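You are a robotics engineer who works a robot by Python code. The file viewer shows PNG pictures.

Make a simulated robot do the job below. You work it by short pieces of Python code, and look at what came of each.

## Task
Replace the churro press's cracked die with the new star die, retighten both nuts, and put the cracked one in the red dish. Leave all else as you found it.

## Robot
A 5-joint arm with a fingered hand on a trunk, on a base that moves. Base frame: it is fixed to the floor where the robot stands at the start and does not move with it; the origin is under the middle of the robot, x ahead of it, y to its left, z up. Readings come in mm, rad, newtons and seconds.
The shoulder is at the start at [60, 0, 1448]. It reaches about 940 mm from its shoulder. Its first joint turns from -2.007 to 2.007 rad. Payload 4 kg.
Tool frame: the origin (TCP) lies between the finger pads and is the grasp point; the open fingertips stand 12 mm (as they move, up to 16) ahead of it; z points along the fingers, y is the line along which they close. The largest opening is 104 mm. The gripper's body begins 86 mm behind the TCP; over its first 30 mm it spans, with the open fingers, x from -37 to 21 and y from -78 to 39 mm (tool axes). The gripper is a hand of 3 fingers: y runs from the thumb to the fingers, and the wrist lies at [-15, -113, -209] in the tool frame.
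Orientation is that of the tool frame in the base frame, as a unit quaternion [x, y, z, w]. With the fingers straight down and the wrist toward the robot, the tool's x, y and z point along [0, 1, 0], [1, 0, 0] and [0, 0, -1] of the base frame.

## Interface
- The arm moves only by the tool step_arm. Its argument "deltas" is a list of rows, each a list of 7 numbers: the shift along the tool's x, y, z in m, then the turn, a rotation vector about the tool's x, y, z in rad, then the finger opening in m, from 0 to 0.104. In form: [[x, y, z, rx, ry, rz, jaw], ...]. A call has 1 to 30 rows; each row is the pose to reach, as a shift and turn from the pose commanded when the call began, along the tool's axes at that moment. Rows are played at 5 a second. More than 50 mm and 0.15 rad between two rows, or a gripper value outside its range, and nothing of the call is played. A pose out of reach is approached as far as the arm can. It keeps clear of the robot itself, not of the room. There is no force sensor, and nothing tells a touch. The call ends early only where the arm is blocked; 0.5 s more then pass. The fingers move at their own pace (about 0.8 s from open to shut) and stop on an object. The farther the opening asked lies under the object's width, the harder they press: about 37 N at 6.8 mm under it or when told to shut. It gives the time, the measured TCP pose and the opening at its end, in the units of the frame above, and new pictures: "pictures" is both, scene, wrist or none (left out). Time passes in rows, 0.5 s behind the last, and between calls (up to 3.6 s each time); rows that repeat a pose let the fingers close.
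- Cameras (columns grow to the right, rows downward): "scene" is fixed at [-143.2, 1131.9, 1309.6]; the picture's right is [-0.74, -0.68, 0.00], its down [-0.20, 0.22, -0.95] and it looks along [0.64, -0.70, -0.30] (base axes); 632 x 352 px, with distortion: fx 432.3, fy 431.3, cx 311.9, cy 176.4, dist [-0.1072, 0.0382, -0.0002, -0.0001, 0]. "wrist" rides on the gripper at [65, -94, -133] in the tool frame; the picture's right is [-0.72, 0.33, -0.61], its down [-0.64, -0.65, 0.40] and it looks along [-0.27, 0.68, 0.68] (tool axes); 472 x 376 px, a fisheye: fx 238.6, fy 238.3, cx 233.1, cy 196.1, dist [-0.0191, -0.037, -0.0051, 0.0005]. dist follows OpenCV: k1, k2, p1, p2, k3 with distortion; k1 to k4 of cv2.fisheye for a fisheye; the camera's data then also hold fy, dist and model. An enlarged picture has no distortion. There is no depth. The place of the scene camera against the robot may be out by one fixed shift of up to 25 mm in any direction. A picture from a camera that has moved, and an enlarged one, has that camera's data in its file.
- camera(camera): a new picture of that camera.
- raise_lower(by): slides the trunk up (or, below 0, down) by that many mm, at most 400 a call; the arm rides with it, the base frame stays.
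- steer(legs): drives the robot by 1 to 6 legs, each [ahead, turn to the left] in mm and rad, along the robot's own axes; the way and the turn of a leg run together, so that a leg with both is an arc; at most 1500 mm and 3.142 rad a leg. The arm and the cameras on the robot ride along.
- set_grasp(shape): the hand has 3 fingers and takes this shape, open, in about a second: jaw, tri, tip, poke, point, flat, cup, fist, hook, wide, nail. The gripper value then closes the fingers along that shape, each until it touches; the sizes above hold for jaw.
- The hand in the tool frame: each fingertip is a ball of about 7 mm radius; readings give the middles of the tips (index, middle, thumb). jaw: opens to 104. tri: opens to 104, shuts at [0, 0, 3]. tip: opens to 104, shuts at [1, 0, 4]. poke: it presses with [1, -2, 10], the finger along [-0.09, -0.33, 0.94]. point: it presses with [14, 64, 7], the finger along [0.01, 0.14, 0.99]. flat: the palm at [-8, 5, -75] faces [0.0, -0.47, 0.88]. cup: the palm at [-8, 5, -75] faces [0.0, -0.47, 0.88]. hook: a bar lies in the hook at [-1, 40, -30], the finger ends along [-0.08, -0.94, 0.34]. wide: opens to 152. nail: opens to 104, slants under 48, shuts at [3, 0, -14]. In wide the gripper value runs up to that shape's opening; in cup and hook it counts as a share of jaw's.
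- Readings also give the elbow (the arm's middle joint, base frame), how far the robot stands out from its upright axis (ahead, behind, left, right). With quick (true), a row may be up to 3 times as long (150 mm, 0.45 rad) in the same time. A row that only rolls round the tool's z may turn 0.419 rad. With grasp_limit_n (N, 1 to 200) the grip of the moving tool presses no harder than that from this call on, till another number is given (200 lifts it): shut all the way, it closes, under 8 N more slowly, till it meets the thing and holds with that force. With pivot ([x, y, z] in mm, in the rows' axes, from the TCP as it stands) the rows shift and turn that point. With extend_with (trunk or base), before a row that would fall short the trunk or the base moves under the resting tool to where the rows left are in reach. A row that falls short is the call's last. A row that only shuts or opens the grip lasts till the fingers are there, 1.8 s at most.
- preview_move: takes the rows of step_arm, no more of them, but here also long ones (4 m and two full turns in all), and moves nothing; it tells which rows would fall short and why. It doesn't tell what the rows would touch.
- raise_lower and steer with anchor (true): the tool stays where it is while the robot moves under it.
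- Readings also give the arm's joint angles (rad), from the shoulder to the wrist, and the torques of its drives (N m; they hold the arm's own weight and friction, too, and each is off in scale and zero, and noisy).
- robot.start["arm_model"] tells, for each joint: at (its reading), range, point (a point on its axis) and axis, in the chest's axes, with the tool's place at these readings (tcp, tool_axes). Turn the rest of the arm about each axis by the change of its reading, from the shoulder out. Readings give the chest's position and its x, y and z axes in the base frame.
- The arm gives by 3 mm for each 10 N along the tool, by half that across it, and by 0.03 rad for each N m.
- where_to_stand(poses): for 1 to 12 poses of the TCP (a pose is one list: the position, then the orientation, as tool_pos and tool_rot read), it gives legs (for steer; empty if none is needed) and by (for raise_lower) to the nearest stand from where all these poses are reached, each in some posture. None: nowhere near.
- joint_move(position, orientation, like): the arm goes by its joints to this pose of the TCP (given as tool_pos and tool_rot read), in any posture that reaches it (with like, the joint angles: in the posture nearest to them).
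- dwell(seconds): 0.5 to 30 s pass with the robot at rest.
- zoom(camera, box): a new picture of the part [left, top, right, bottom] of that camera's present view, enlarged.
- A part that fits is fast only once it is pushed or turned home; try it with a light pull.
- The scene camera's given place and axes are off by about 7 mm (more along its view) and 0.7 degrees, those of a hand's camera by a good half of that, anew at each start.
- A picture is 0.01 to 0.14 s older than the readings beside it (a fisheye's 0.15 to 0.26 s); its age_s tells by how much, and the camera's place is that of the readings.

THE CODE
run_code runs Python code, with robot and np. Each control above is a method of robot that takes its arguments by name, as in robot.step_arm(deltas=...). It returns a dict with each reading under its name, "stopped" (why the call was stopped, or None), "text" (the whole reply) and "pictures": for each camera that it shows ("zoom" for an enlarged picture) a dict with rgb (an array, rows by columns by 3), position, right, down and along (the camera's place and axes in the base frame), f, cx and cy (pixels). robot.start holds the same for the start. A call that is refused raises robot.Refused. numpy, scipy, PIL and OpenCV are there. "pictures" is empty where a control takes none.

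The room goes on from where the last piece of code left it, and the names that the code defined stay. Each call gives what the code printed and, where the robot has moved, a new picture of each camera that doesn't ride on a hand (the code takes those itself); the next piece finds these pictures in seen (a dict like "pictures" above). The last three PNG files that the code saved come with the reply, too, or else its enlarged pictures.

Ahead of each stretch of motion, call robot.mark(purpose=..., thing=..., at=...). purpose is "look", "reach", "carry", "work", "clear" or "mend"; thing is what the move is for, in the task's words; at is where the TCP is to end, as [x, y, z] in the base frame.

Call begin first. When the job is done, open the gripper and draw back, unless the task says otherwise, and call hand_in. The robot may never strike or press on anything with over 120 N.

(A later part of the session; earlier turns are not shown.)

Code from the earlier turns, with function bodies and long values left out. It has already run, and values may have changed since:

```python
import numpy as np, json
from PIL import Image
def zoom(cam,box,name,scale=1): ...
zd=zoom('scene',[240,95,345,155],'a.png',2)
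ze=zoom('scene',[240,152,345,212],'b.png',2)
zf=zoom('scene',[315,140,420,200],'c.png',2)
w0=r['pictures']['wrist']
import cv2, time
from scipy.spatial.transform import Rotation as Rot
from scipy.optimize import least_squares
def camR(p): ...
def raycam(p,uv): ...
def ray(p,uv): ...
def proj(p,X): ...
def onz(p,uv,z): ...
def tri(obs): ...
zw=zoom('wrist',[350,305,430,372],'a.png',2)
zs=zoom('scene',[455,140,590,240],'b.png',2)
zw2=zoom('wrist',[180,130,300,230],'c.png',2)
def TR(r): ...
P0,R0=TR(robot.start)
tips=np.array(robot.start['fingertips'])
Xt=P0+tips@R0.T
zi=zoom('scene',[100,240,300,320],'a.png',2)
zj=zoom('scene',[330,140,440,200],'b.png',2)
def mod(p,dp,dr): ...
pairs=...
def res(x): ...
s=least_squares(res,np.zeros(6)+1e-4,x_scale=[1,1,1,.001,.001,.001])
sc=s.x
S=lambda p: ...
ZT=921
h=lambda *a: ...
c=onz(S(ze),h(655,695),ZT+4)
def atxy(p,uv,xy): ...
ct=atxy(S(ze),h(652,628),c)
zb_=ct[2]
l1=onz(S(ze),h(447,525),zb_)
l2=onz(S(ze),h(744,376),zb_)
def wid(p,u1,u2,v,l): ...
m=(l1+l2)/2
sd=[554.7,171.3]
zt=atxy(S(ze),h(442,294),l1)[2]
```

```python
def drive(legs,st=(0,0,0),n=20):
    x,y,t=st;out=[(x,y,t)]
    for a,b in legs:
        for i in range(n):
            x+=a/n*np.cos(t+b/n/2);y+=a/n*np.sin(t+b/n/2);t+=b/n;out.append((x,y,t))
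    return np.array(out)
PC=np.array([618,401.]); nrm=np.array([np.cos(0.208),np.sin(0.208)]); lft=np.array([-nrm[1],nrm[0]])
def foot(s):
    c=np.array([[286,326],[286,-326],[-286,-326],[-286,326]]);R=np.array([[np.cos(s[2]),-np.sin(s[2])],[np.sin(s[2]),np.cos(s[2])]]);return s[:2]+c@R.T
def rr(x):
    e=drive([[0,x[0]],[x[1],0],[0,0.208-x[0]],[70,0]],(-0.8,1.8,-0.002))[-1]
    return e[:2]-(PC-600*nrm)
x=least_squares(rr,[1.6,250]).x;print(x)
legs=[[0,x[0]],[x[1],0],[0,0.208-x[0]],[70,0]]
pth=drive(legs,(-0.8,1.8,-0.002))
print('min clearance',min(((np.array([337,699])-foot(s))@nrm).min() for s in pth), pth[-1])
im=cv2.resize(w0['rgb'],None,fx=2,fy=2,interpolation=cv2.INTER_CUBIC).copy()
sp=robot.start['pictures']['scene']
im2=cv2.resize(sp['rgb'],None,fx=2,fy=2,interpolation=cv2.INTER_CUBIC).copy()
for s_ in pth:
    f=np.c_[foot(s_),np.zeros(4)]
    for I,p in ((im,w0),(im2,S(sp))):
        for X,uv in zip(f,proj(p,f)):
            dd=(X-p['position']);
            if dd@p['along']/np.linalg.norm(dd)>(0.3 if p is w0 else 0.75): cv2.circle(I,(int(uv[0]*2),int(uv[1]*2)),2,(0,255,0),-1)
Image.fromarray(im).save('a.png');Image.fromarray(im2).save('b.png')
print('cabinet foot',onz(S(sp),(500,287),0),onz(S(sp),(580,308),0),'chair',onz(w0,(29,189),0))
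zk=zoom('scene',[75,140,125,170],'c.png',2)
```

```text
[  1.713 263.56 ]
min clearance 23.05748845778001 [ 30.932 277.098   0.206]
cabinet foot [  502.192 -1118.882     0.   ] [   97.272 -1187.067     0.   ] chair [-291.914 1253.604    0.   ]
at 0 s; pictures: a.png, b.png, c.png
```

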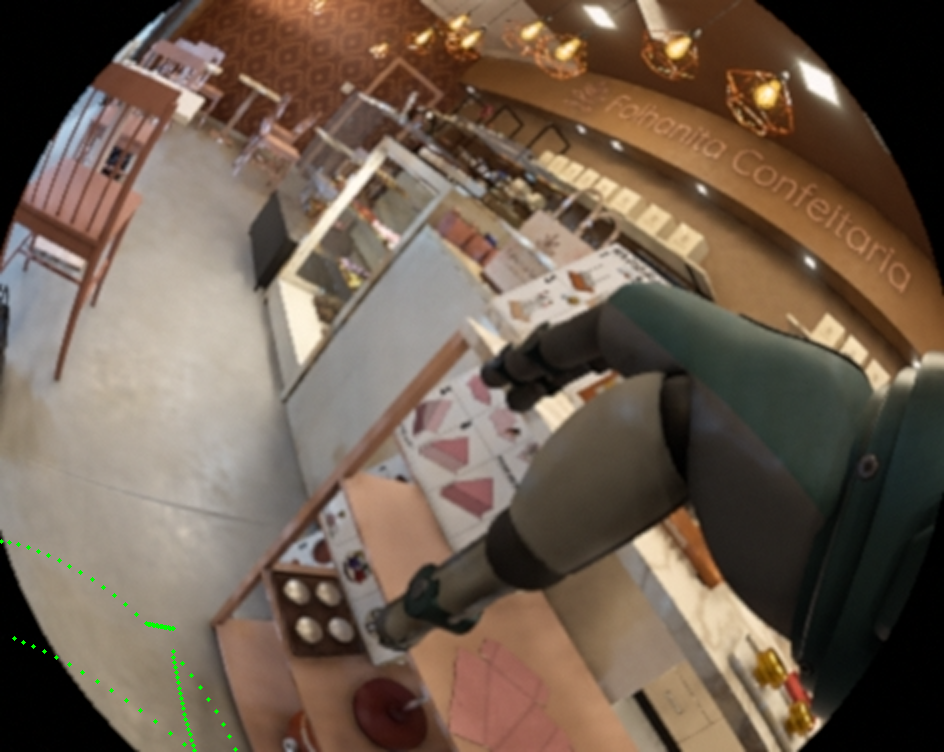

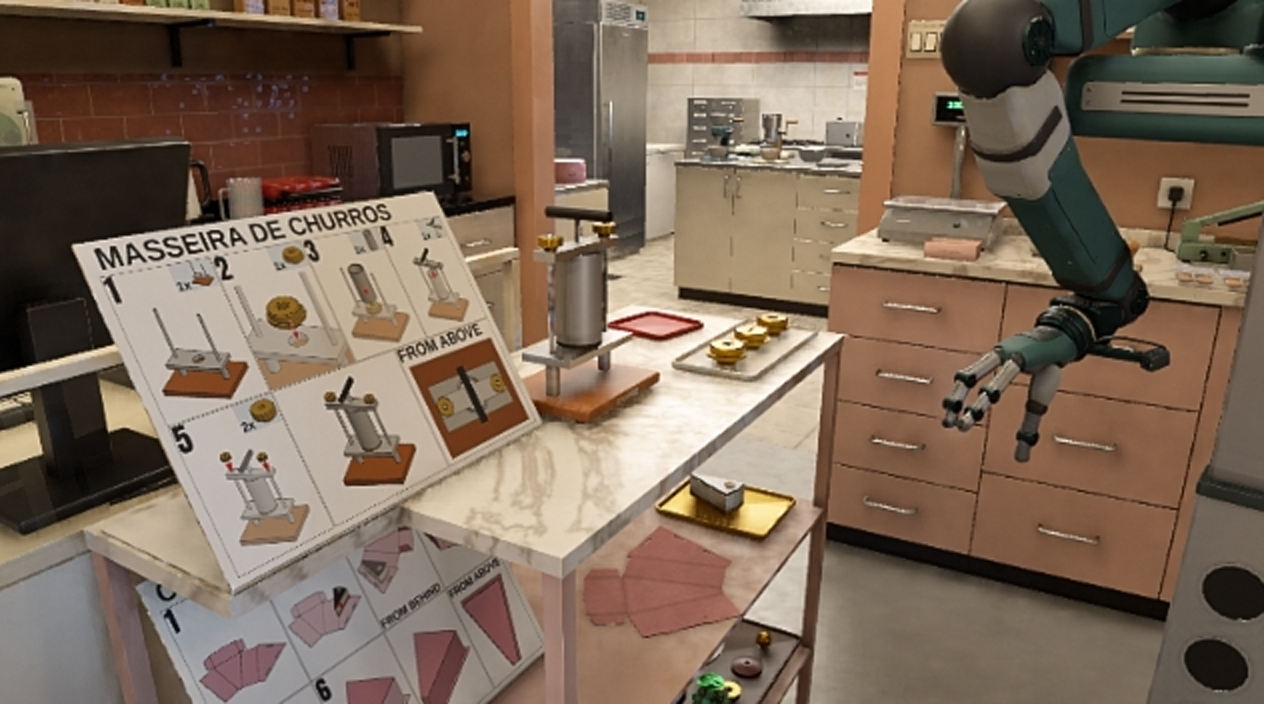

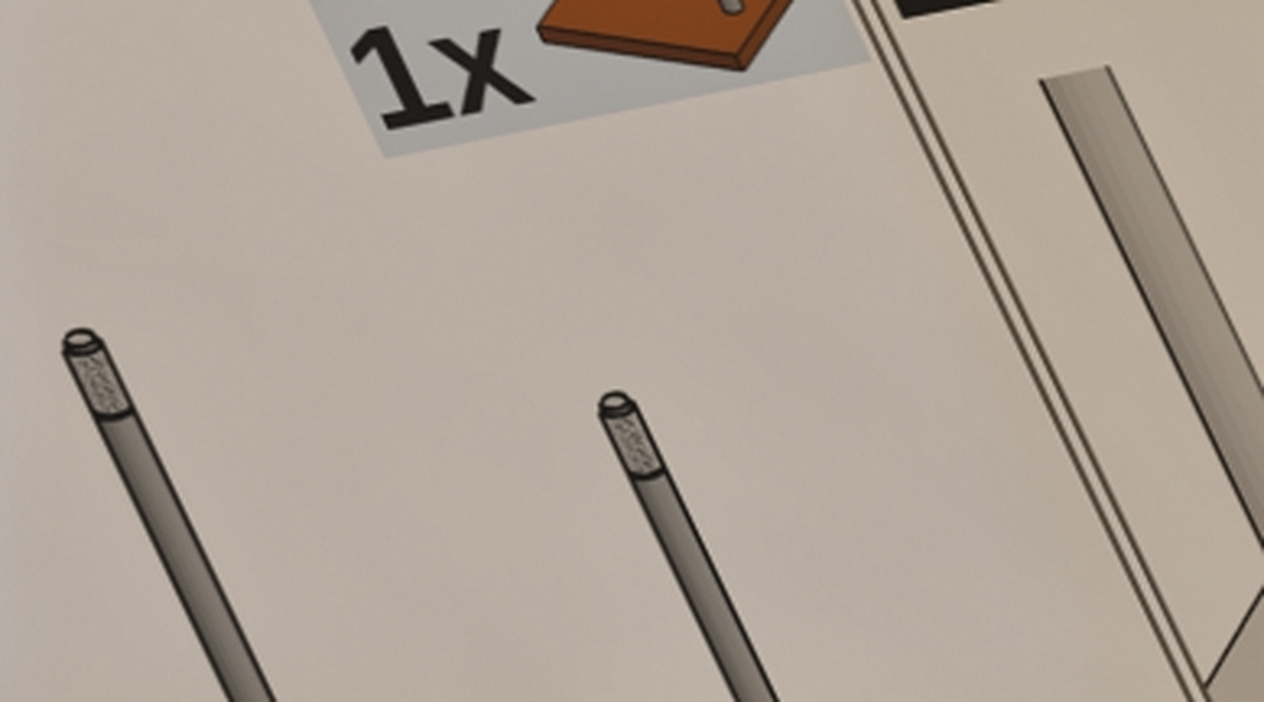

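```python
br=onz(S(sp),h(541,424),928);print('board corner',br,(br[:2]-PC)@nrm,(br[:2]-PC)@lft)
d=ray(S(sp),h(435,192));o=S(sp)['position'];t=((br[:2]-o[:2])@lft)/(d[:2]@lft);bt=o+t*d;print('board top',bt,(bt[:2]-PC)@nrm)
def rr(x):
    e=drive([[0,x[0]],[x[1],0],[0,0.208-x[0]],[80,0]],(-0.8,1.8,-0.002))[-1]
    return e[:2]-(PC-610*nrm)
x=least_squares(rr,[1.6,250]).x
legs=[[0,float(x[0])],[float(x[1]),0],[0,float(0.208-x[0])],[80,0]];print(legs)
e=drive(legs,(-0.8,1.8,-0.002))[-1]
c,s_=np.cos(e[2]),np.sin(e[2])
robot.mark(purpose='reach',thing='churro press',at=[float(e[0]+c*137-s_*273),float(e[1]+s_*137+c*273),956.])
r=robot.steer(legs=legs);print(r['text'])
```

```text
board corner [565.067 517.402 928.   ] -27.754483958079323 124.8240524073241
board top [ 704.394  546.807 1187.202] 114.64145858687057
[[0, 1.7887870079766812], [262.9796723938983, 0], [0, -1.5807870079766813], [80, 0]]
clock: 8.6
tool_pos: [-287.6, 108.1, 956.2]
tool_rot: [-0.589, 0.77, 0.179, -0.17]
width: 103.4
shape: jaw
fingertips: [[6.5, 58.1, 2.8], [-10.7, 59.5, 3.4], [-0.7, -59.3, 1.7]]
joint angles: [-1.241, 1.763, 0.0, 2.231, 0.0, -1.995, 0.056]
joint torques: [0.82, -11.48, -1.0, 4.09, -0.01, -1.31, 0.0]
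elbow: [-321.8, 132.1, 1344.1]
trunk travel left (down, up): [-961.0, 29.0]
robot x, y, heading: [2.4, 0.6, 1.668]
stands out: [286.0, 286.0, 390.0, 326.0]
chest position: [-0.9, 0.5, 1447.9]
chest axes: [[-0.1012, 0.9949, 0.0], [-0.9949, -0.1012, -0.0002], [-0.0002, 0.0, 1.0]]
stopped in leg 1: the robot was blocked (the scanner: something stands in an arm's way); the commanded pose is now the measured one
at 9 s; pictures: scene
```

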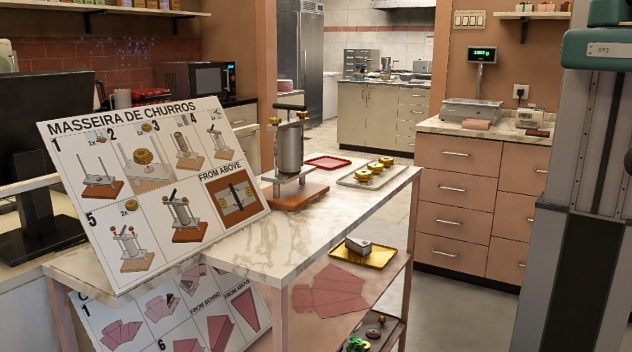

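```python
w1=robot.camera(camera='wrist')['pictures']['wrist']
print({k:v for k,v in w1.items() if k!='rgb'})
Image.fromarray(w1['rgb']).resize((1180,940),Image.LANCZOS).save('a.png')
```

```text
{'position': array([-160.8,   13. , 1030. ]), 'right': array([0.194, 0.729, 0.657]), 'down': array([ 0.52 ,  0.491, -0.699]), 'along': array([-0.832,  0.477, -0.284]), 'f': 238.6, 'cx': 233.1, 'cy': 196.1, 'fy': 238.3, 'dist': array([-0.019, -0.037, -0.005,  0.001]), 'model': 'fisheye', 'age_s': 0.254}
at 9 s; pictures: a.png
```

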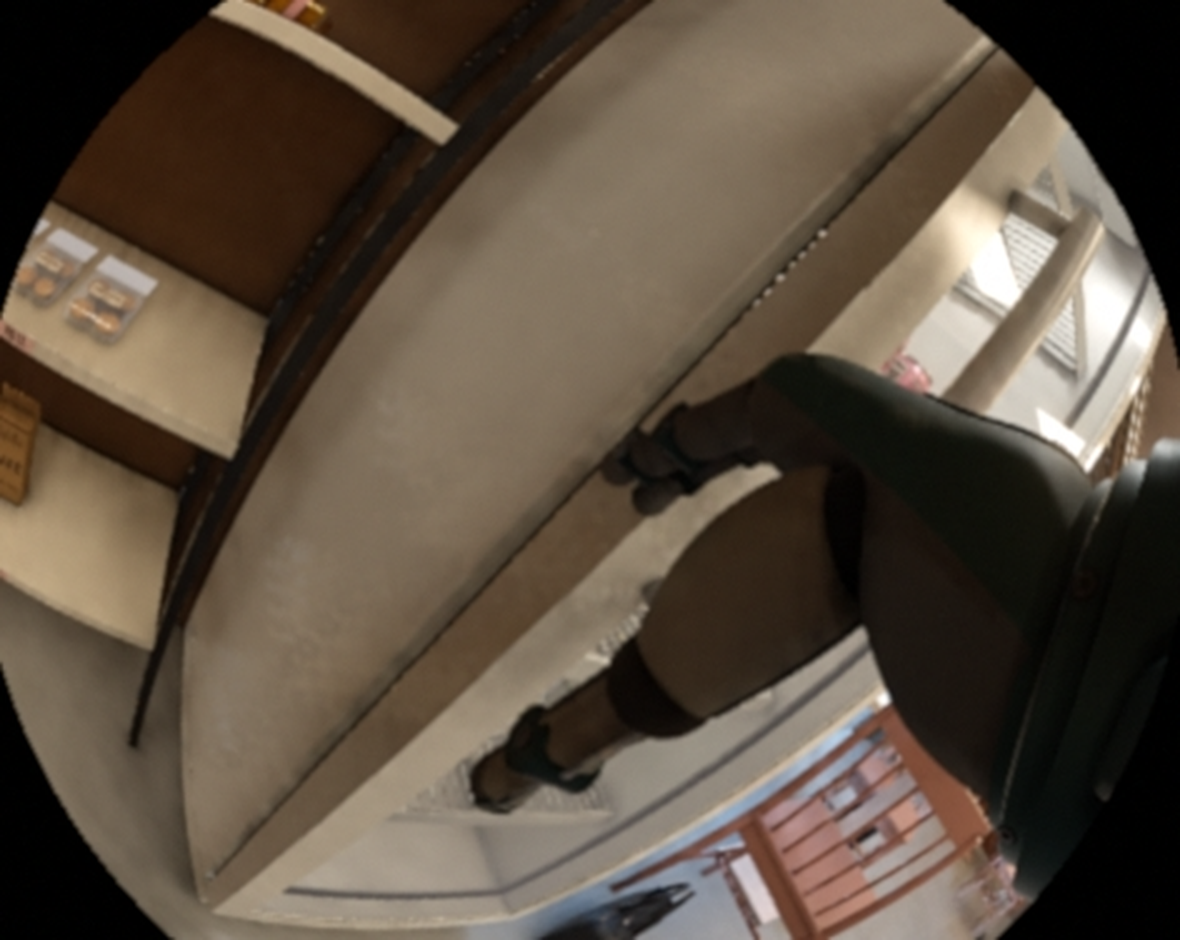

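```python
for nm,uv in [('corner',(215,912)),('side',(183,760)),('side back',(186,625)),('front',(400,925)),('front2',(512,915)),('shelf foot',(135,745))]:
    print(nm,onz(w1,np.array(uv)/2.5,0))
for uv in [(215,912),(420,745),(700,500),(830,395),(1030,95),(210,880),(600,470),(995,45),(190,620),(330,370),(640,10)]:
    d=ray(w1,np.array(uv)/2.5);print(uv,np.degrees(np.arctan2(d[1],d[0])),np.degrees(np.arcsin(d[2])))
zw3=zoom('wrist',[60,200,260,376],'a.png',2)
zw4=zoom('wrist',[300,20,472,200],'b.png',2)
```

```text
corner [-404.918  192.466    0.   ]
side [-697.34   101.019    0.   ]
side back [-1013.566    26.41      0.   ]
front [-494.618  560.474    0.   ]
front2 [-561.933  838.697    0.   ]
shelf foot [-673.898    0.983    0.   ]
(215, 912) 143.6781434719972 -73.608063041815
(420, 745) 142.7943685513502 -45.095235347413855
(700, 500) 141.2272655859239 -9.269452883887922
(830, 395) 139.3139332423234 6.750054480836158
(1030, 95) 143.46878139929822 45.78187500702194
(210, 880) 151.33382114177726 -71.12005656246738
(600, 470) 150.30836539378654 -13.92007903911048
(995, 45) 150.8037259221539 47.68224272094225
(190, 620) 178.82400780020632 -49.75521651980047
(330, 370) 178.18146626177312 -22.679656585874433
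(640, 10) 178.8164661151044 22.656203859541545
at 9 s; pictures: a.png, b.png
```

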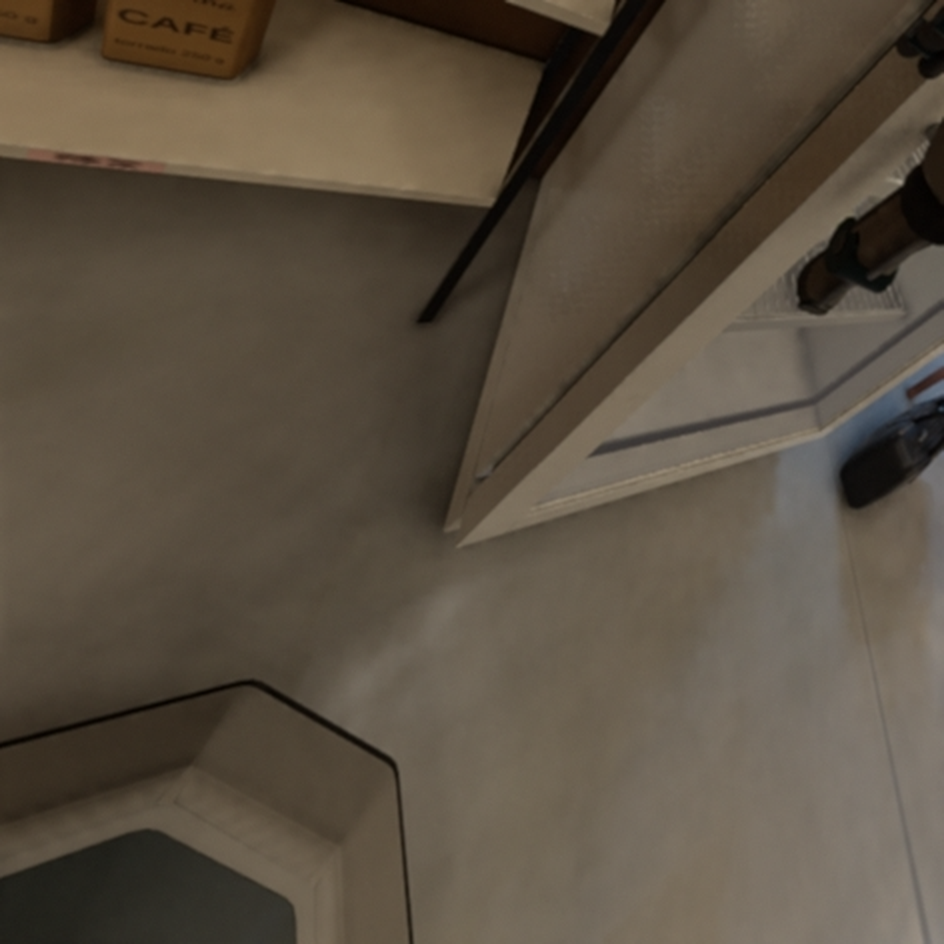

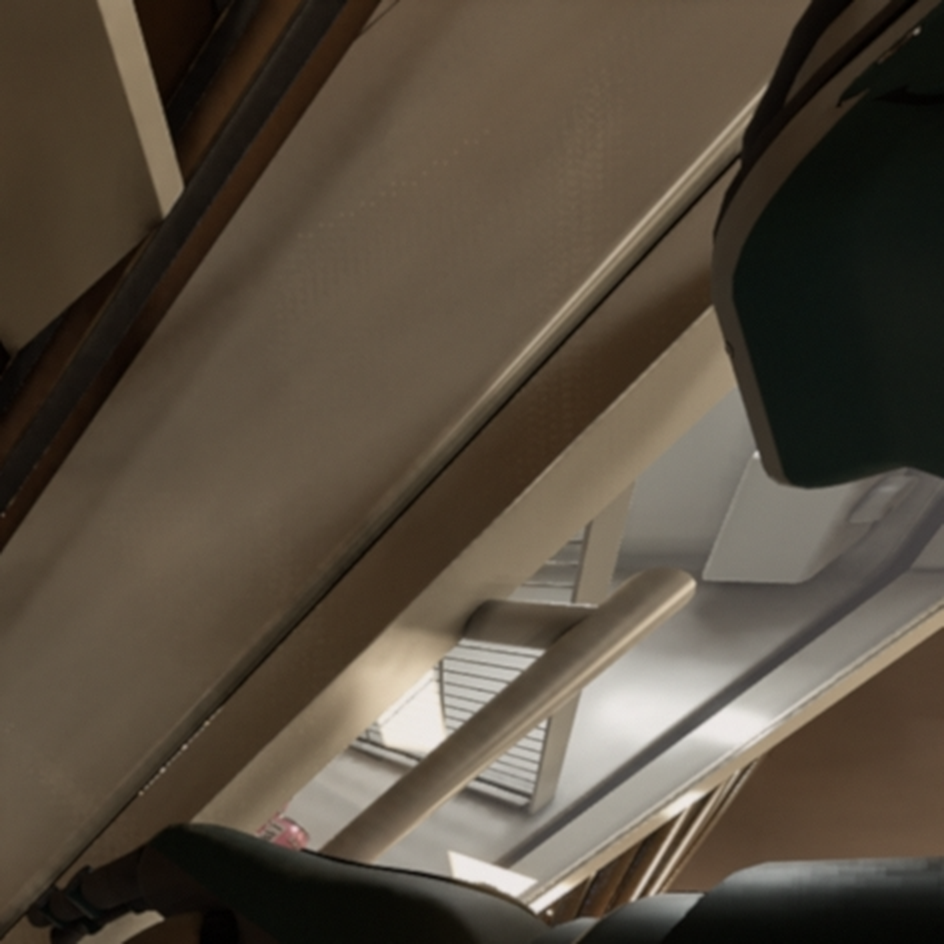

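```python
hd=1.668;Rb=np.array([[np.cos(hd),-np.sin(hd)],[np.sin(hd),np.cos(hd)]])
for z in (50,100,150,200,250):
    print(z,[np.round((onz(zw3,h(*uv),z)[:2]-[2.4,0.6])@Rb) for uv in [(5,745),(250,683),(397,765),(410,935)]])
for z in (0,50,100): print('fridge',z,[ (onz(zw3,h(*uv),z)[:2]@nrm).round() for uv in [(458,547),(820,437),(447,530)]],onz(zw3,h(458,547),z)[:2]@lft)
for uv in [(690,585),(350,850),(480,620),(590,620)]:
    d=ray(zw4,h(*uv));print(uv,np.degrees(np.arctan2(d[1],d[0])),np.degrees(np.arcsin(d[2])))

AM=robot.start['arm_model']
q0=np.array(AM['at']);AP=np.array(AM['point']);AX=np.array(AM['axis']);RNG=np.array(AM['range'])
TA=np.array(AM['tool_axes']).T; u_,_,v_=np.linalg.svd(TA);TA=u_@v_
JI=[0,1,3,5,6]
def fk_chest(q,pts=False):
    R=np.eye(3);t=np.zeros(3);out=[]
    for i in JI:
        out.append(R@AP[i]+t)
        Ri=Rot.from_rotvec(AX[i]/np.linalg.norm(AX[i])*(q[i]-q0[i])).as_matrix()
        t=t+R@(AP[i]-Ri@AP[i]);R=R@Ri
    if pts: return R@np.array(AM['tcp'])+t,R@TA,out
    return R@np.array(AM['tcp'])+t,R@TA
a_t=TA.T@AX[6];a_t/=np.linalg.norm(a_t); w_t=TA.T@(AP[5]-AM['tcp'])
print('a_t',a_t,'w_t',w_t)
def chest(r):
    A=np.array(r['chest axes']).T;u,_,v=np.linalg.svd(A);return np.array(r['chest position']),u@v
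def fk(q,r):
    c,A=chest(r);P,R=fk_chest(q);return c+A@P,A@R
P,R=fk(np.array(r['joint angles']),r);Pm,Rm=TR(r);print(P-Pm,Rot.from_matrix(Rm.T@R).as_rotvec())
print(r['tool_rot'],r['tool_pos'])
```

```text
50 [array([-48., 301.]), array([ 84., 300.]), array([234., 216.]), array([291., 116.])]
100 [array([-44., 294.]), array([ 81., 293.]), array([223., 213.]), array([277., 119.])]
150 [array([-40., 286.]), array([ 78., 286.]), array([213., 211.]), array([264., 121.])]
200 [array([-36., 279.]), array([ 75., 279.]), array([202., 208.]), array([251., 123.])]
250 [array([-32., 272.]), array([ 72., 272.]), array([192., 205.]), array([237., 126.])]
fridge 0 [np.float64(-354.0), np.float64(-366.0), np.float64(-375.0)] 268.09984514943005
fridge 50 [np.float64(-344.0), np.float64(-356.0), np.float64(-364.0)] 257.314685032394
fridge 100 [np.float64(-335.0), np.float64(-345.0), np.float64(-354.0)] 246.5295249153579
(690, 585) 127.64606488573757 40.02887990211893
(350, 850) 129.2464803921312 16.133407209518044
(480, 620) 137.56951013017184 34.3903308418001
(590, 620) 130.83836388463473 36.98169689002678
a_t [0.    0.602 0.799] w_t [ -15.186 -113.447 -209.218]
[ 0.975 -0.331 -0.318] [ 0.  0. -0.]
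[-0.589, 0.77, 0.179, -0.17] [-287.6, 108.1, 956.2]
at 9 s; pictures: none, as the robot has not moved
```

```python
tgt=PC-560*nrm; dv=tgt-np.array([2.4,0.6]); hh=np.arctan2(dv[1],dv[0]); L=np.linalg.norm(dv)-60
legs=[[0,float(hh-1.668)],[float(L),0]];print(legs)
e=drive(legs,(2.4,0.6,1.668))[-1];c,s_=np.cos(e[2]),np.sin(e[2])
robot.mark(purpose='reach',thing='churro press',at=[float(e[0]+c*137-s_*273),float(e[1]+s_*137+c*273),956.])
r=robot.steer(legs=legs);print(r['text'])
w2=robot.camera(camera='wrist')['pictures']['wrist']
Image.fromarray(w2['rgb']).resize((944,752),Image.LANCZOS).save('a.png')
c,A=chest(r);SH=c+A@AP[1];print(SH,(SH[:2]-PC)@nrm,(SH[:2]-PC)@lft)
```

```text
[[0, -0.33051731497441006], [232.68829274046703, 0]]
clock: 11.7
tool_pos: [-183.5, 420.8, 956.1]
tool_rot: [-0.455, 0.856, 0.204, -0.139]
width: 103.4
shape: jaw
fingertips: [[6.5, 58.1, 2.8], [-10.7, 59.5, 3.4], [-0.7, -59.3, 1.7]]
joint angles: [-1.241, 1.763, 0.0, 2.231, 0.0, -1.995, 0.056]
joint torques: [0.43, -11.34, -0.95, 4.07, -0.02, -1.27, 0.02]
elbow: [-210.1, 459.2, 1349.5]
trunk travel left (down, up): [-961.0, 29.0]
robot x, y, heading: [53.2, 225.5, 1.346]
stands out: [286.0, 286.0, 390.0, 326.0]
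chest position: [52.5, 227.1, 1447.6]
chest axes: [[0.2256, 0.9742, -0.0008], [-0.9742, 0.2256, -0.0002], [0.0, 0.0008, 1.0]]
[  66.329  285.486 1447.653] -563.634811994482 0.8973804012463986
at 12 s; pictures: scene, a.png
```

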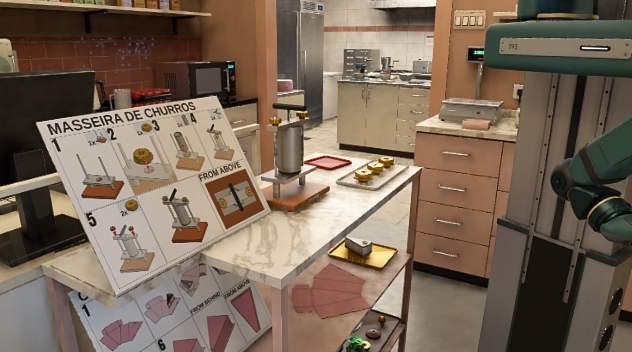

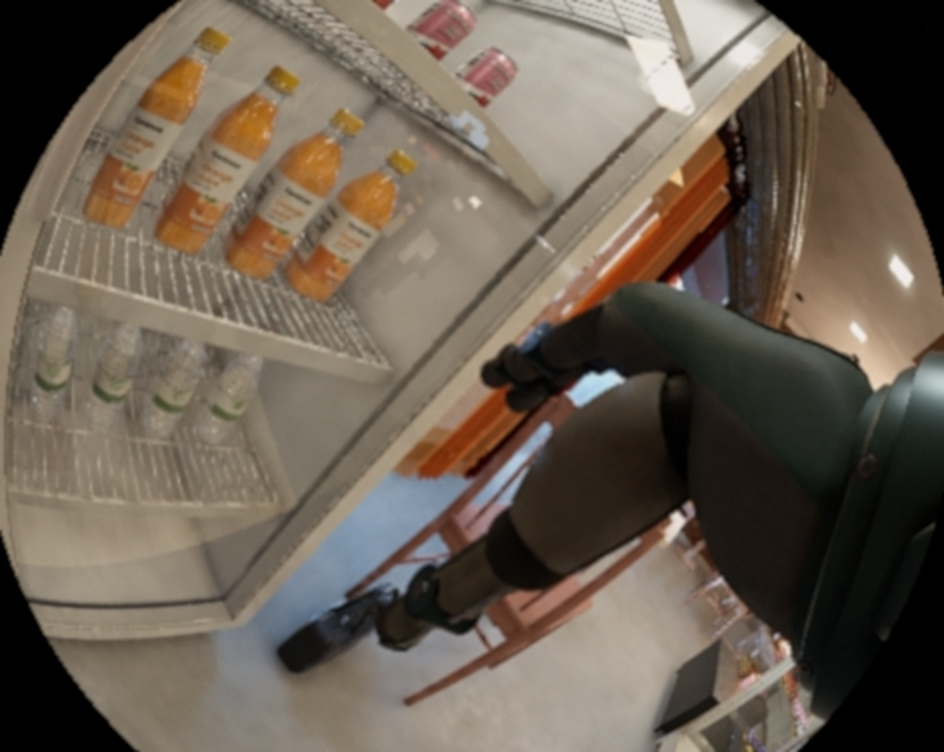

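```python
from scipy.interpolate import CubicSpline, PchipInterpolator
N3=np.r_[nrm,0];L3=np.r_[lft,0];Z3=np.array([0,0,1.])
def W(u,v,z): return np.r_[PC+u*nrm+v*lft,z]
def UV(P): return np.array([(P[:2]-PC)@nrm,(P[:2]-PC)@lft,P[2]])
last=r
RD=np.array([[0,1,0],[1,0,0],[0,0,-1.]]).T
def Rz(a): return Rot.from_rotvec([0,0,a]).as_matrix()
def orient(P,beta,rho):
    """feasible tool orientation at TCP position P: pitch beta (0: fingers down, +37deg: roll axis plumb), roll rho"""
    c,A=chest(last);p=A.T@(np.array(P)-c)-AP[1]
    Rl=Rot.from_rotvec([0,beta,0]).as_matrix()@RD@Rot.from_rotvec(a_t*rho).as_matrix()
    lat=-(Rl@w_t)[1]
    az=np.arctan2(p[1],p[0])-np.arcsin(lat/np.hypot(p[0],p[1]))
    return A@Rz(az)@Rl
def br_of(R):
    c,A=chest(last);Rc=A.T@R;a=Rc@a_t
    az=np.arctan2(a[1],a[0]);beta=np.arctan2(-a[2],np.hypot(a[0],a[1]))-np.arctan2(a_t[2],a_t[1])
    Rr=(Rz(az)@Rot.from_rotvec([0,beta,0]).as_matrix()@RD).T@Rc
    return beta,Rot.from_matrix(Rr).as_rotvec()@a_t
def br_tilt(theta,phi):
    """closing line dips theta (fingers lower); hand rocks by phi about it (phi>0: closing line yaws left)"""
    y=np.array([np.cos(theta),0,-np.sin(theta)]);z0=np.array([-np.sin(theta),0,-np.cos(theta)])
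    z=np.cos(phi)*z0+np.sin(phi)*np.array([0,-1,0]);R=np.c_[np.cross(y,z),y,z]
    a=R@a_t;psi=-np.arctan2(a[1],a[0]);R=Rz(psi)@R;a=R@a_t
    beta=np.arctan2(-a[2],a[0])-np.arctan2(a_t[2],a_t[1])
    rho=Rot.from_matrix((Rot.from_rotvec([0,beta,0]).as_matrix()@RD).T@R).as_rotvec()@a_t
    return beta,rho,psi
def ik(P,R,q=None):
    q=np.array(last['joint angles'] if q is None else q,float)
    def f(x):
        qq=q.copy();qq[JI]=x;p,r_=fk(qq,last);return np.r_[p-P,200*Rot.from_matrix(R.T@r_).as_rotvec()]
    s=least_squares(f,q[JI]);q[JI]=s.x;return q,np.abs(s.fun).max()
cmd=TR(r)
def rows_of(poses,base=None):
    P0,R0=cmd if base is None else base
    return [[*map(float,R0.T@(P-P0)/1000),*map(float,Rot.from_matrix(R0.T@R).as_rotvec()),float(j)/1000] for P,R,j in poses]
def steps(poses,base=None):
    P0,R0=cmd if base is None else base;o=[]
    for P,R,j in poses:
        o.append((np.linalg.norm(P-P0),Rot.from_matrix(R0.T@R).magnitude()));P0,R0=P,R
    return np.array(o)
log=[]
def play(poses,quiet=False,**kw):
    global cmd,last
    for i in range(0,len(poses),30):
        ch=poses[i:i+30]
        r=robot.step_arm(deltas=rows_of(ch),**kw);last=r
        Pm,Rm=TR(r)
        if r['stopped']: print('STOPPED',r['text']);cmd=(Pm,Rm);return r
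        cmd=(ch[-1][0].copy(),ch[-1][1].copy())
    if not quiet:
        print('t',r['clock'],'uvz',UV(Pm).round(1),'err',(Pm-cmd[0]).round(1),(Rot.from_matrix(Rm@cmd[1].T).as_rotvec()).round(4),'w',r['width'],'tq',r['joint torques'])
    if 'short' in r['text'] or 'block' in r['text']: print(r['text'])
    return r
def ease(n): 
    t=np.arange(1,n+1)/n;return t*t*(3-2*t)*0.6+0.4*t
def fitpath(fn,vmax=42,wmax=0.135,nmin=2):
    n=nmin
    while True:
        ps=[fn(s) for s in ease(n)];st=steps(ps,fn(0)[:2])
        if st[:,0].max()<=vmax and st[:,1].max()<=wmax: return ps
        n+=1
for th in (0,8,15):
    print(th,[np.degrees(br_tilt(np.radians(th),np.radians(ph))).round(0) for ph in (10,20,25,30,35,45)])
PA=W(-150,90,1225);RA=orient(PA,0,0)
qA,e=ik(PA,RA,[1.0,0.9,0,1.6,0,0,0]);print(qA,e)
qs=np.array(r['joint angles'])
def fn(s):
    q=qs+(qA-qs)*s
    s2=min(1,s*1.25);s2=s2*s2*(3-2*s2)*.5+.5*s2
    q[[1,3,5]]=qs[[1,3,5]]+(qA-qs)[[1,3,5]]*s2
    P,R=fk(q,last);return P,R,104+(50-104)*s
ps=fitpath(fn)
for i,(P,R,j) in enumerate(ps):
    q,_=ik(P,R,qs+(qA-qs)*i/len(ps));c,A=chest(last);el=c+A@fk_chest(q,True)[2][2]
    print(UV(P).round(),UV(el).round(),q[JI].round(2))
print(robot.preview_move(deltas=rows_of(ps))['text'])
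```

```text
0 [array([ -1., -16.,  13.]), array([ -4., -31.,  24.]), array([ -7., -38.,  29.]), array([ -9., -44.,  34.]), array([-12., -49.,  37.]), array([-19., -59.,  43.])]
8 [array([  7., -20.,  16.]), array([  3., -37.,  29.]), array([  0., -44.,  34.]), array([ -3., -51.,  39.]), array([ -6., -56.,  42.]), array([-13., -66.,  48.])]
15 [array([ 13., -25.,  20.]), array([  9., -44.,  35.]), array([  6., -52.,  41.]), array([  2., -58.,  45.]), array([ -1., -64.,  48.]), array([ -8., -73.,  52.])]
[ 0.958  0.349  0.     2.438  0.    -0.291  0.   ] 0.02102247680033071
[-777.  193.  956.] [-793.  234. 1350.] [-1.21  1.75  2.23 -1.98  0.06]
[-773.  204.  957.] [-786.  244. 1355.] [-1.18  1.73  2.24 -1.96  0.05]
[-768.  217.  958.] [-776.  254. 1362.] [-1.13  1.71  2.24 -1.93  0.05]
[-762.  232.  960.] [-765.  266. 1371.] [-1.09  1.69  2.24 -1.9   0.05]
[-754.  250.  963.] [-753.  278. 1382.] [-1.03  1.65  2.25 -1.86  0.05]
[-745.  269.  966.] [-738.  290. 1395.] [-0.98  1.61  2.25 -1.82  0.05]
[-733.  289.  970.] [-720.  302. 1411.] [-0.92  1.57  2.26 -1.76  0.05]
[-718.  311.  976.] [-701.  313. 1429.] [-0.85  1.52  2.27 -1.7   0.05]
[-701.  333.  984.] [-679.  322. 1449.] [-0.78  1.46  2.28 -1.63  0.04]
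[-680.  355.  993.] [-655.  329. 1471.] [-0.71  1.39  2.29 -1.55  0.04]
[-655.  376. 1004.] [-629.  333. 1495.] [-0.63  1.32  2.3  -1.46  0.04]
[-627.  395. 1017.] [-603.  332. 1520.] [-0.55  1.25  2.31 -1.37  0.04]
[-596.  411. 1032.] [-576.  328. 1546.] [-0.47  1.17  2.32 -1.28  0.04]
[-562.  422. 1048.] [-550.  319. 1572.] [-0.39  1.09  2.33 -1.18  0.03]
[-526.  429. 1066.] [-525.  305. 1598.] [-0.31  1.    2.34 -1.08  0.03]
[-489.  430. 1085.] [-502.  287. 1623.] [-0.23  0.92  2.35 -0.98  0.03]
[-451.  427. 1104.] [-483.  266. 1647.] [-0.14  0.84  2.37 -0.88  0.03]
[-415.  418. 1123.] [-467.  243. 1668.] [-0.06  0.76  2.38 -0.78  0.03]
[-381.  404. 1142.] [-455.  218. 1688.] [ 0.03  0.68  2.39 -0.69  0.02]
[-349.  386. 1160.] [-447.  194. 1704.] [ 0.11  0.61  2.4  -0.61  0.02]
[-319.  365. 1176.] [-442.  170. 1718.] [ 0.19  0.54  2.41 -0.53  0.02]
[-293.  342. 1191.] [-439.  147. 1730.] [ 0.27  0.49  2.42 -0.46  0.02]
[-270.  317. 1204.] [-438.  126. 1740.] [ 0.35  0.44  2.43 -0.4   0.02]
[-250.  291. 1214.] [-439.  108. 1747.] [ 0.42  0.39  2.43 -0.34  0.01]
[-232.  266. 1223.] [-440.   93. 1752.] [ 0.5   0.36  2.44 -0.3   0.01]
[-216.  242. 1225.] [-436.   82. 1754.] [ 0.57  0.35  2.44 -0.29  0.01]
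[-200.  218. 1225.] [-431.   74. 1754.] [ 0.63  0.35  2.44 -0.29  0.01]
[-188.  195. 1225.] [-427.   66. 1754.] [ 0.69  0.35  2.44 -0.29  0.01]
[-177.  173. 1225.] [-423.   58. 1754.] [ 0.75  0.35  2.44 -0.29  0.01]
[-169.  153. 1225.] [-421.   50. 1754.] [ 0.8   0.35  2.44 -0.29  0.  ]
[-162.  134. 1225.] [-418.   43. 1754.] [ 0.85  0.35  2.44 -0.29  0.  ]
[-157.  117. 1225.] [-417.   37. 1754.] [ 0.89  0.35  2.44 -0.29  0.  ]
[-153.  102. 1225.] [-416.   32. 1754.] [ 0.93  0.35  2.44 -0.29  0.  ]
[-150.   90. 1225.] [-415.   28. 1754.] [ 0.96  0.35  2.44 -0.29  0.  ]
Traceback (most recent call last):
  File "code15", line 78, in <module>
    print(robot.preview_move(deltas=rows_of(ps))['text'])
          ~~~~~~~~~~~~~~~~~~^^^^^^^^^^^^^^^^^^^^
Refused: the rows must be a list of 1 to 30 entries
at 12 s; pictures: none, as the robot has not moved
```

```python
PA=W(-95,75,1210);RA=orient(PA,0,0)
qA,e=ik(PA,RA,[1.0,0.9,0,1.6,0,0,0]);print(qA,e)
ps=fitpath(fn,vmax=49,wmax=0.148);print(len(ps))
def fn2(s):
    # constant-speed version of fn with soft ends
    return fn(np.interp(s,SS,TT))
TT=np.linspace(0,1,200);pp=[fn(t) for t in TT];st=steps(pp,pp[0][:2]);SS=np.cumsum(np.maximum(st[:,0]/49,st[:,1]/0.148));print(SS[-1]);SS/=SS[-1]
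def trap(n,k=3):
    v=np.minimum(np.minimum(np.arange(1,n+1),np.arange(n,0,-1))/k,1);return np.cumsum(v)/v.sum()
def auto(fn,vmax=42,wmax=0.135,k=3,nmin=2):
    TT=np.linspace(0,1,120);pp=[fn(t) for t in TT];st=steps(pp,pp[0][:2])
    SS=np.cumsum(np.maximum(st[:,0]/vmax,st[:,1]/wmax))+1e-9*np.arange(120);tot=SS[-1];SS=SS/tot
    n=nmin
    while np.diff(np.r_[0,trap(n,k)]).max()*tot>1: n+=1
    return [fn(np.interp(s,SS,TT)) for s in trap(n,k)]
ps=auto(fn,46,0.14);print(len(ps),steps(ps).max(0))
print(robot.preview_move(deltas=rows_of(ps))['text'])
```

```text
[ 1.01   0.477  0.     2.267  0.    -0.249 -0.   ] 0.01880990798847357
32
21.61264956787404
26 [44.101  0.124]
would fall short: row 2, 3, 4, 5, 6, 7, 8, 9, 10, 11, 12, 13, 14, 15, 16, 17, 18, 19, 20, 21, 22, 23, 24, 25, 26 (row 2: the arm would meet the robot's body; short by 22.0 mm and 0.07 rad; another posture of the arm reaches the last pose; with extend_with the robot looks for a place from which the rows are in reach)
fingertips at the last pose, as now bent (base frame): [[562.0, 478.0, 1207.0], [569.0, 462.0, 1206.0], [454.0, 434.0, 1208.0]]
at 12 s; pictures: scene
```

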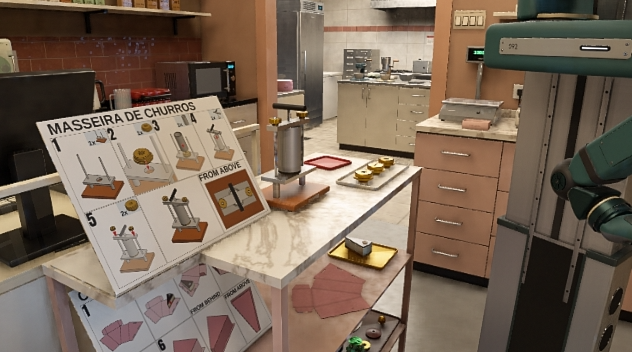

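```python
def fn(s):
    q=qs.copy()
    s1=np.clip((s-0.08)/0.92,0,1)**1.5
    s2=1-(1-s)**1.7
    q[0]=qs[0]+(qA[0]-qs[0])*s1
    q[[1,3,5,6]]=qs[[1,3,5,6]]+(qA-qs)[[1,3,5,6]]*s2
    q[3]-=0.12*np.sin(np.pi*min(1,s*2))
    P,R=fk(q,last);return P,R,104+(50-104)*s
ps=auto(fn,47,0.14);print(len(ps),steps(ps).max(0))
print(np.array([UV(p[0]) for p in ps]).round())
print(robot.preview_move(deltas=rows_of(ps))['text'])
```

```text
29 [46.535  0.104]
[[-791.  195.  956.]
 [-813.  217.  958.]
 [-844.  250.  967.]
 [-862.  291.  981.]
 [-866.  334.  999.]
 [-855.  375. 1017.]
 [-831.  410. 1035.]
 [-797.  437. 1051.]
 [-756.  455. 1065.]
 [-712.  466. 1077.]
 [-667.  468. 1086.]
 [-622.  468. 1096.]
 [-578.  475. 1109.]
 [-533.  477. 1122.]
 [-488.  473. 1133.]
 [-443.  465. 1143.]
 [-400.  451. 1153.]
 [-358.  434. 1162.]
 [-317.  412. 1171.]
 [-279.  386. 1178.]
 [-244.  357. 1185.]
 [-212.  324. 1191.]
 [-183.  288. 1196.]
 [-157.  249. 1201.]
 [-136.  208. 1204.]
 [-118.  165. 1207.]
 [-104.  121. 1209.]
 [ -98.   90. 1210.]
 [ -95.   75. 1210.]]
every row is in reach
fingertips at the last pose, as now bent (base frame): [[562.0, 478.0, 1207.0], [569.0, 462.0, 1206.0], [454.0, 434.0, 1208.0]]
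at 12 s; pictures: scene
```

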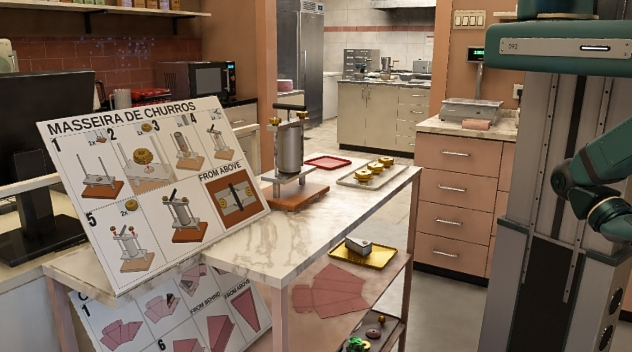

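```python
def mk(dl,ex,ex2,bump):
    def fn(s):
        q=qs.copy()
        s1=np.clip((s-dl)/(1-dl),0,1)**ex
        s2=1-(1-s)**ex2
        q[0]=qs[0]+(qA[0]-qs[0])*s1
        q[[1,3,5,6]]=qs[[1,3,5,6]]+(qA-qs)[[1,3,5,6]]*s2
        q[3]-=bump*np.sin(np.pi*min(1,s*2))
        P,R=fk(q,last);return P,R,104+(50-104)*s
    return fn
for par in [(0,1.15,1.6,0.05),(0,1.3,1.7,0.06),(0.03,1.4,1.7,0.08),(0.08,1.5,1.7,0.12)]:
    ps=auto(mk(*par),47,0.14);t=robot.preview_move(deltas=rows_of(ps))['text'];print(par,len(ps),t[:40])
    if t.startswith('every'): break
robot.mark(purpose='reach',thing='left nut',at=PA.tolist())
r=robot.set_grasp(shape='tip');print(r['fingertips'])
r=play(ps);print(r['text'])
def snap():
    w=robot.camera(camera='wrist')['pictures']['wrist'];return w
wA=snap();Image.fromarray(wA['rgb']).resize((944,752),Image.LANCZOS).save('a.png')
rA=r
```

```text
(0, 1.15, 1.6, 0.05) 26 would fall short: row 2, 3, 4, 5, 6, 7, 
(0, 1.3, 1.7, 0.06) 27 would fall short: row 3, 4, 5, 6, 7, 8, 
(0.03, 1.4, 1.7, 0.08) 28 every row is in reach
fingertips at the 
[[1.3, 58.0, 3.7], [-9.2, -2.8, -44.8], [-0.7, -59.3, 1.7]]
t 18.7 uvz [ -97.2   72.8 1209.9] err [-1.7 -2.6 -0.1] [-0.003  0.002  0.002] w 51.0 tq [1.46, -12.89, -1.0, -4.34, 0.0, -0.8, -0.07]
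clock: 18.7
tool_pos: [507.9, 452.2, 1209.9]
tool_rot: [0.579, 0.815, -0.002, 0.0]
width: 51.0
shape: tip
fingertips: [[0.8, 31.7, 3.8], [-8.7, -4.3, -46.8], [0.4, -33.4, 2.9]]
joint angles: [1.011, 0.476, 0.0, 2.269, 0.0, -0.248, -0.003]
joint torques: [1.46, -12.89, -1.0, -4.34, 0.0, -0.8, -0.07]
elbow: [242.9, 347.7, 1732.0]
joints allow a turn about the tool's z of: [0.0, 0.0]
trunk travel left (down, up): [-961.0, 29.0]
robot x, y, heading: [53.1, 225.4, 1.346]
stands out: [364.0, 286.0, 326.0, 440.0]
chest position: [52.2, 225.4, 1447.9]
chest axes: [[0.2256, 0.9742, 0.0], [-0.9742, 0.2256, 0.0001], [0.0001, 0.0, 1.0]]
at 19 s; pictures: scene, a.png
```

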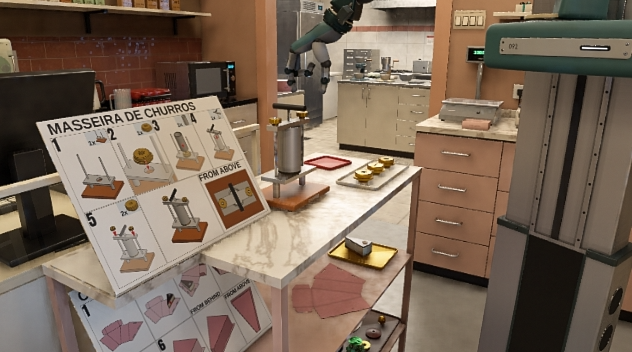

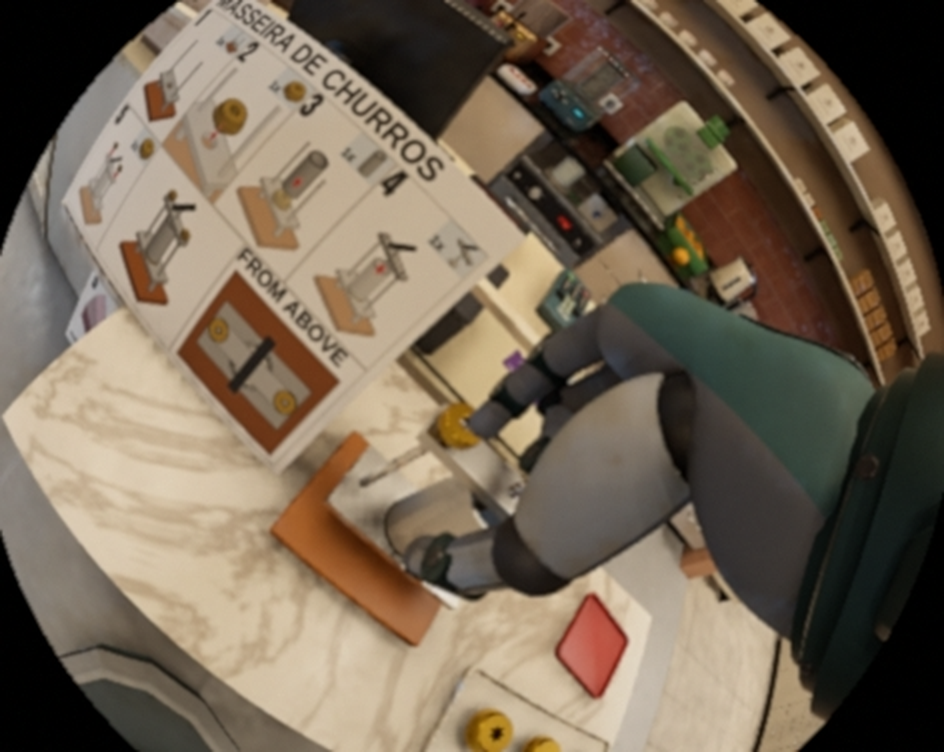

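```python
def zat(cam,X,half,name=None,scale=2,ref=None):
    """zoom centred on world point X"""
    ref=ref or (snap() if cam=='wrist' else S(sp))
    u,v=proj(ref,X)[0]
    Wd,Hd=(472,376) if cam=='wrist' else (632,352)
    hx,hy=(half,half) if cam=='wrist' else (half,half*351/632)
    u=np.clip(u,hx,Wd-hx);v=np.clip(v,hy,Hd-hy)
    box=[int(round(u-hx)),int(round(v-hy)),int(round(u+hx)),int(round(v+hy))]
    z=robot.zoom(camera=cam,box=box)['pictures']['zoom']
    if name: Image.fromarray(cv2.resize(z['rgb'],None,fx=scale,fy=scale,interpolation=cv2.INTER_CUBIC)).save(name)
    return z
A1=zat('wrist',W(0,58,1120),40,'a.png')
A2=zat('scene',W(-95,73,1235),53,'b.png')
A3=zat('wrist',W(-40,20,950),65,'c.png')
for z in (A1,A2,A3):print(z['f'],z['cx'],z['cy'],z['position'])
```

```text
1360.2 266.7 116.9 [ 396.6  483.6 1341.3]
2512.8 350.6 762.4 [-143.2 1131.9 1309.6]
623.0 439.0 -39.1 [ 396.6  483.6 1341.3]
at 19 s; pictures: a.png, b.png, c.png
```

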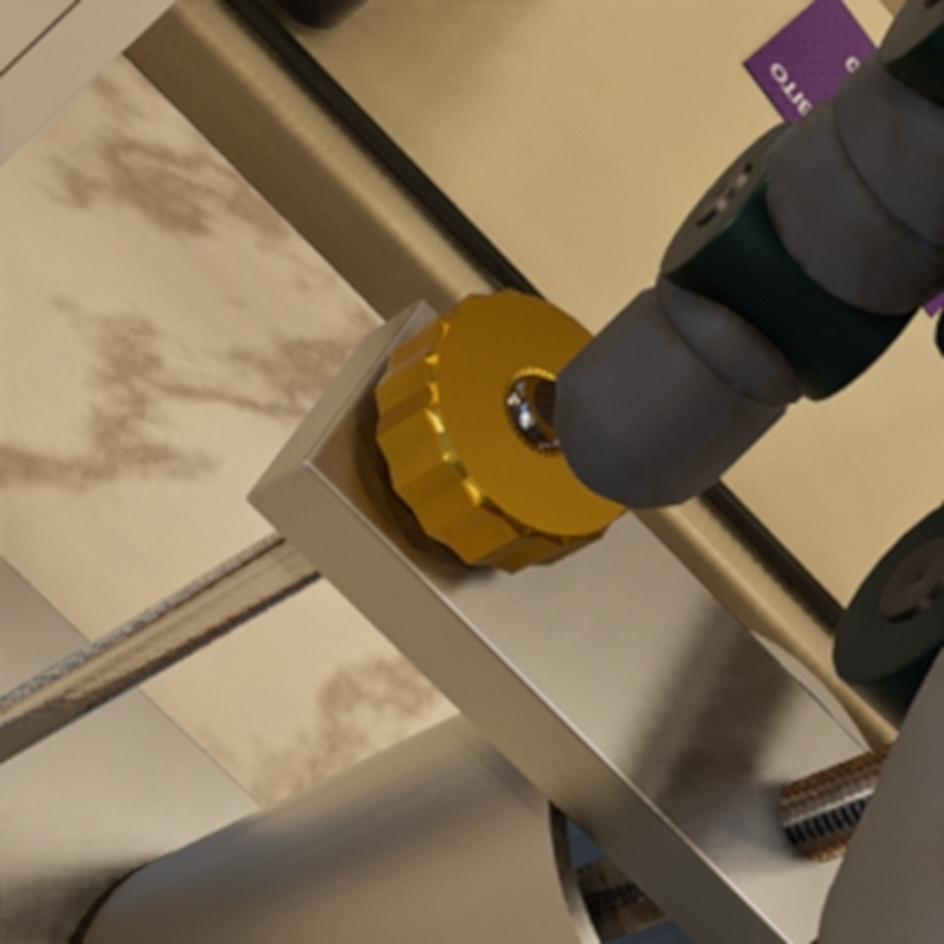

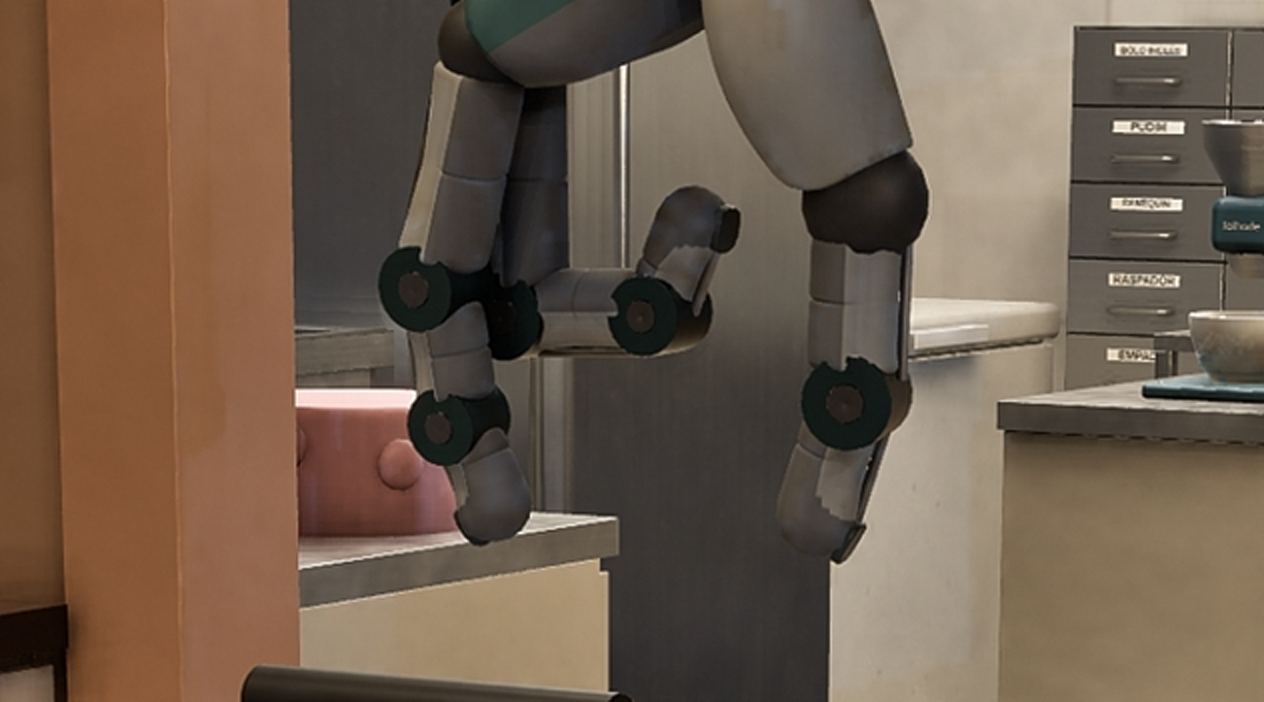

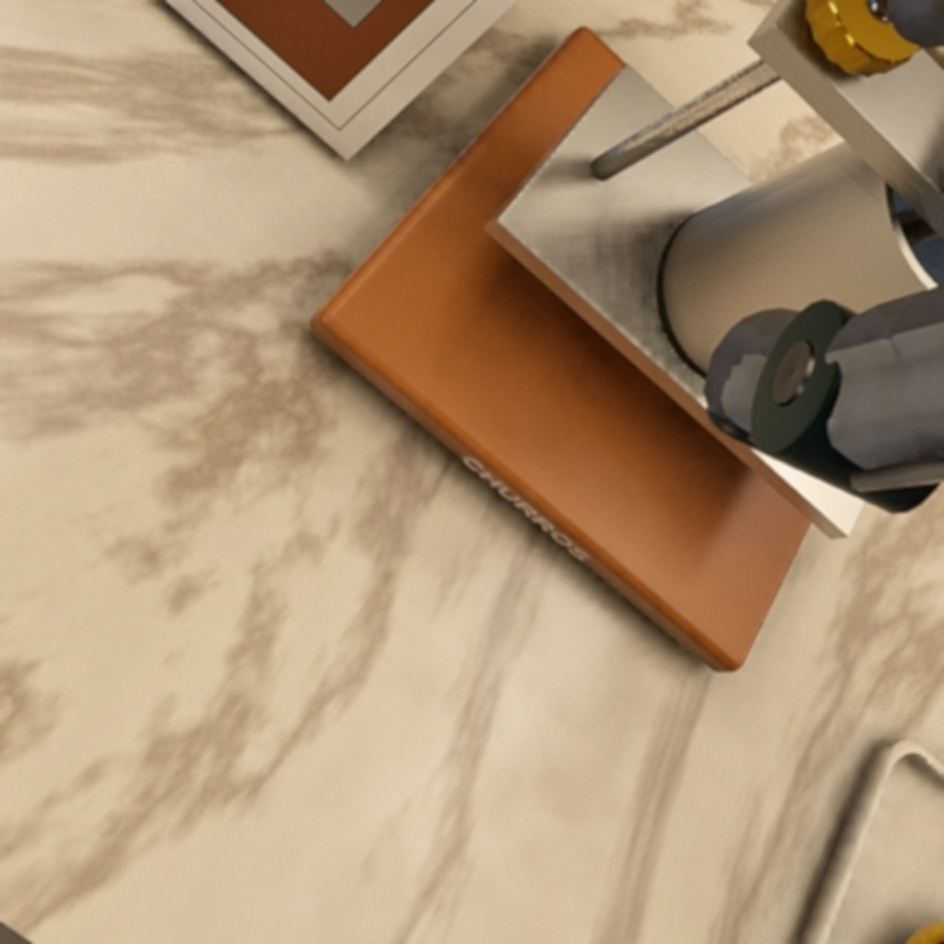

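```python
PAm,RAm=TR(rA);tp=PAm+np.array(rA['fingertips'])@RAm.T
A4=zat('wrist',tp[0],40,'a.png')
A5=zat('wrist',tp[2],40,'b.png')
A6=zoom('wrist',[215,285,325,376],'c.png',2)
print(proj(A4,tp[0])*2,proj(A5,tp[2])*2,proj(S(A2),tp)*2,proj(A1,tp[0])*2)
print(A4['f']*2*7/np.linalg.norm(tp[0]-A4['position']),A5['f']*2*7/np.linalg.norm(tp[2]-A4['position']))
```

```text
[[463.336 458.469]] [[489.908 425.512]] [[490.059 508.402]
 [685.692 228.643]
 [814.168 515.923]] [[607.685 423.427]]
97.27005539618852 99.8734187086946
at 19 s; pictures: a.png, b.png, c.png
```

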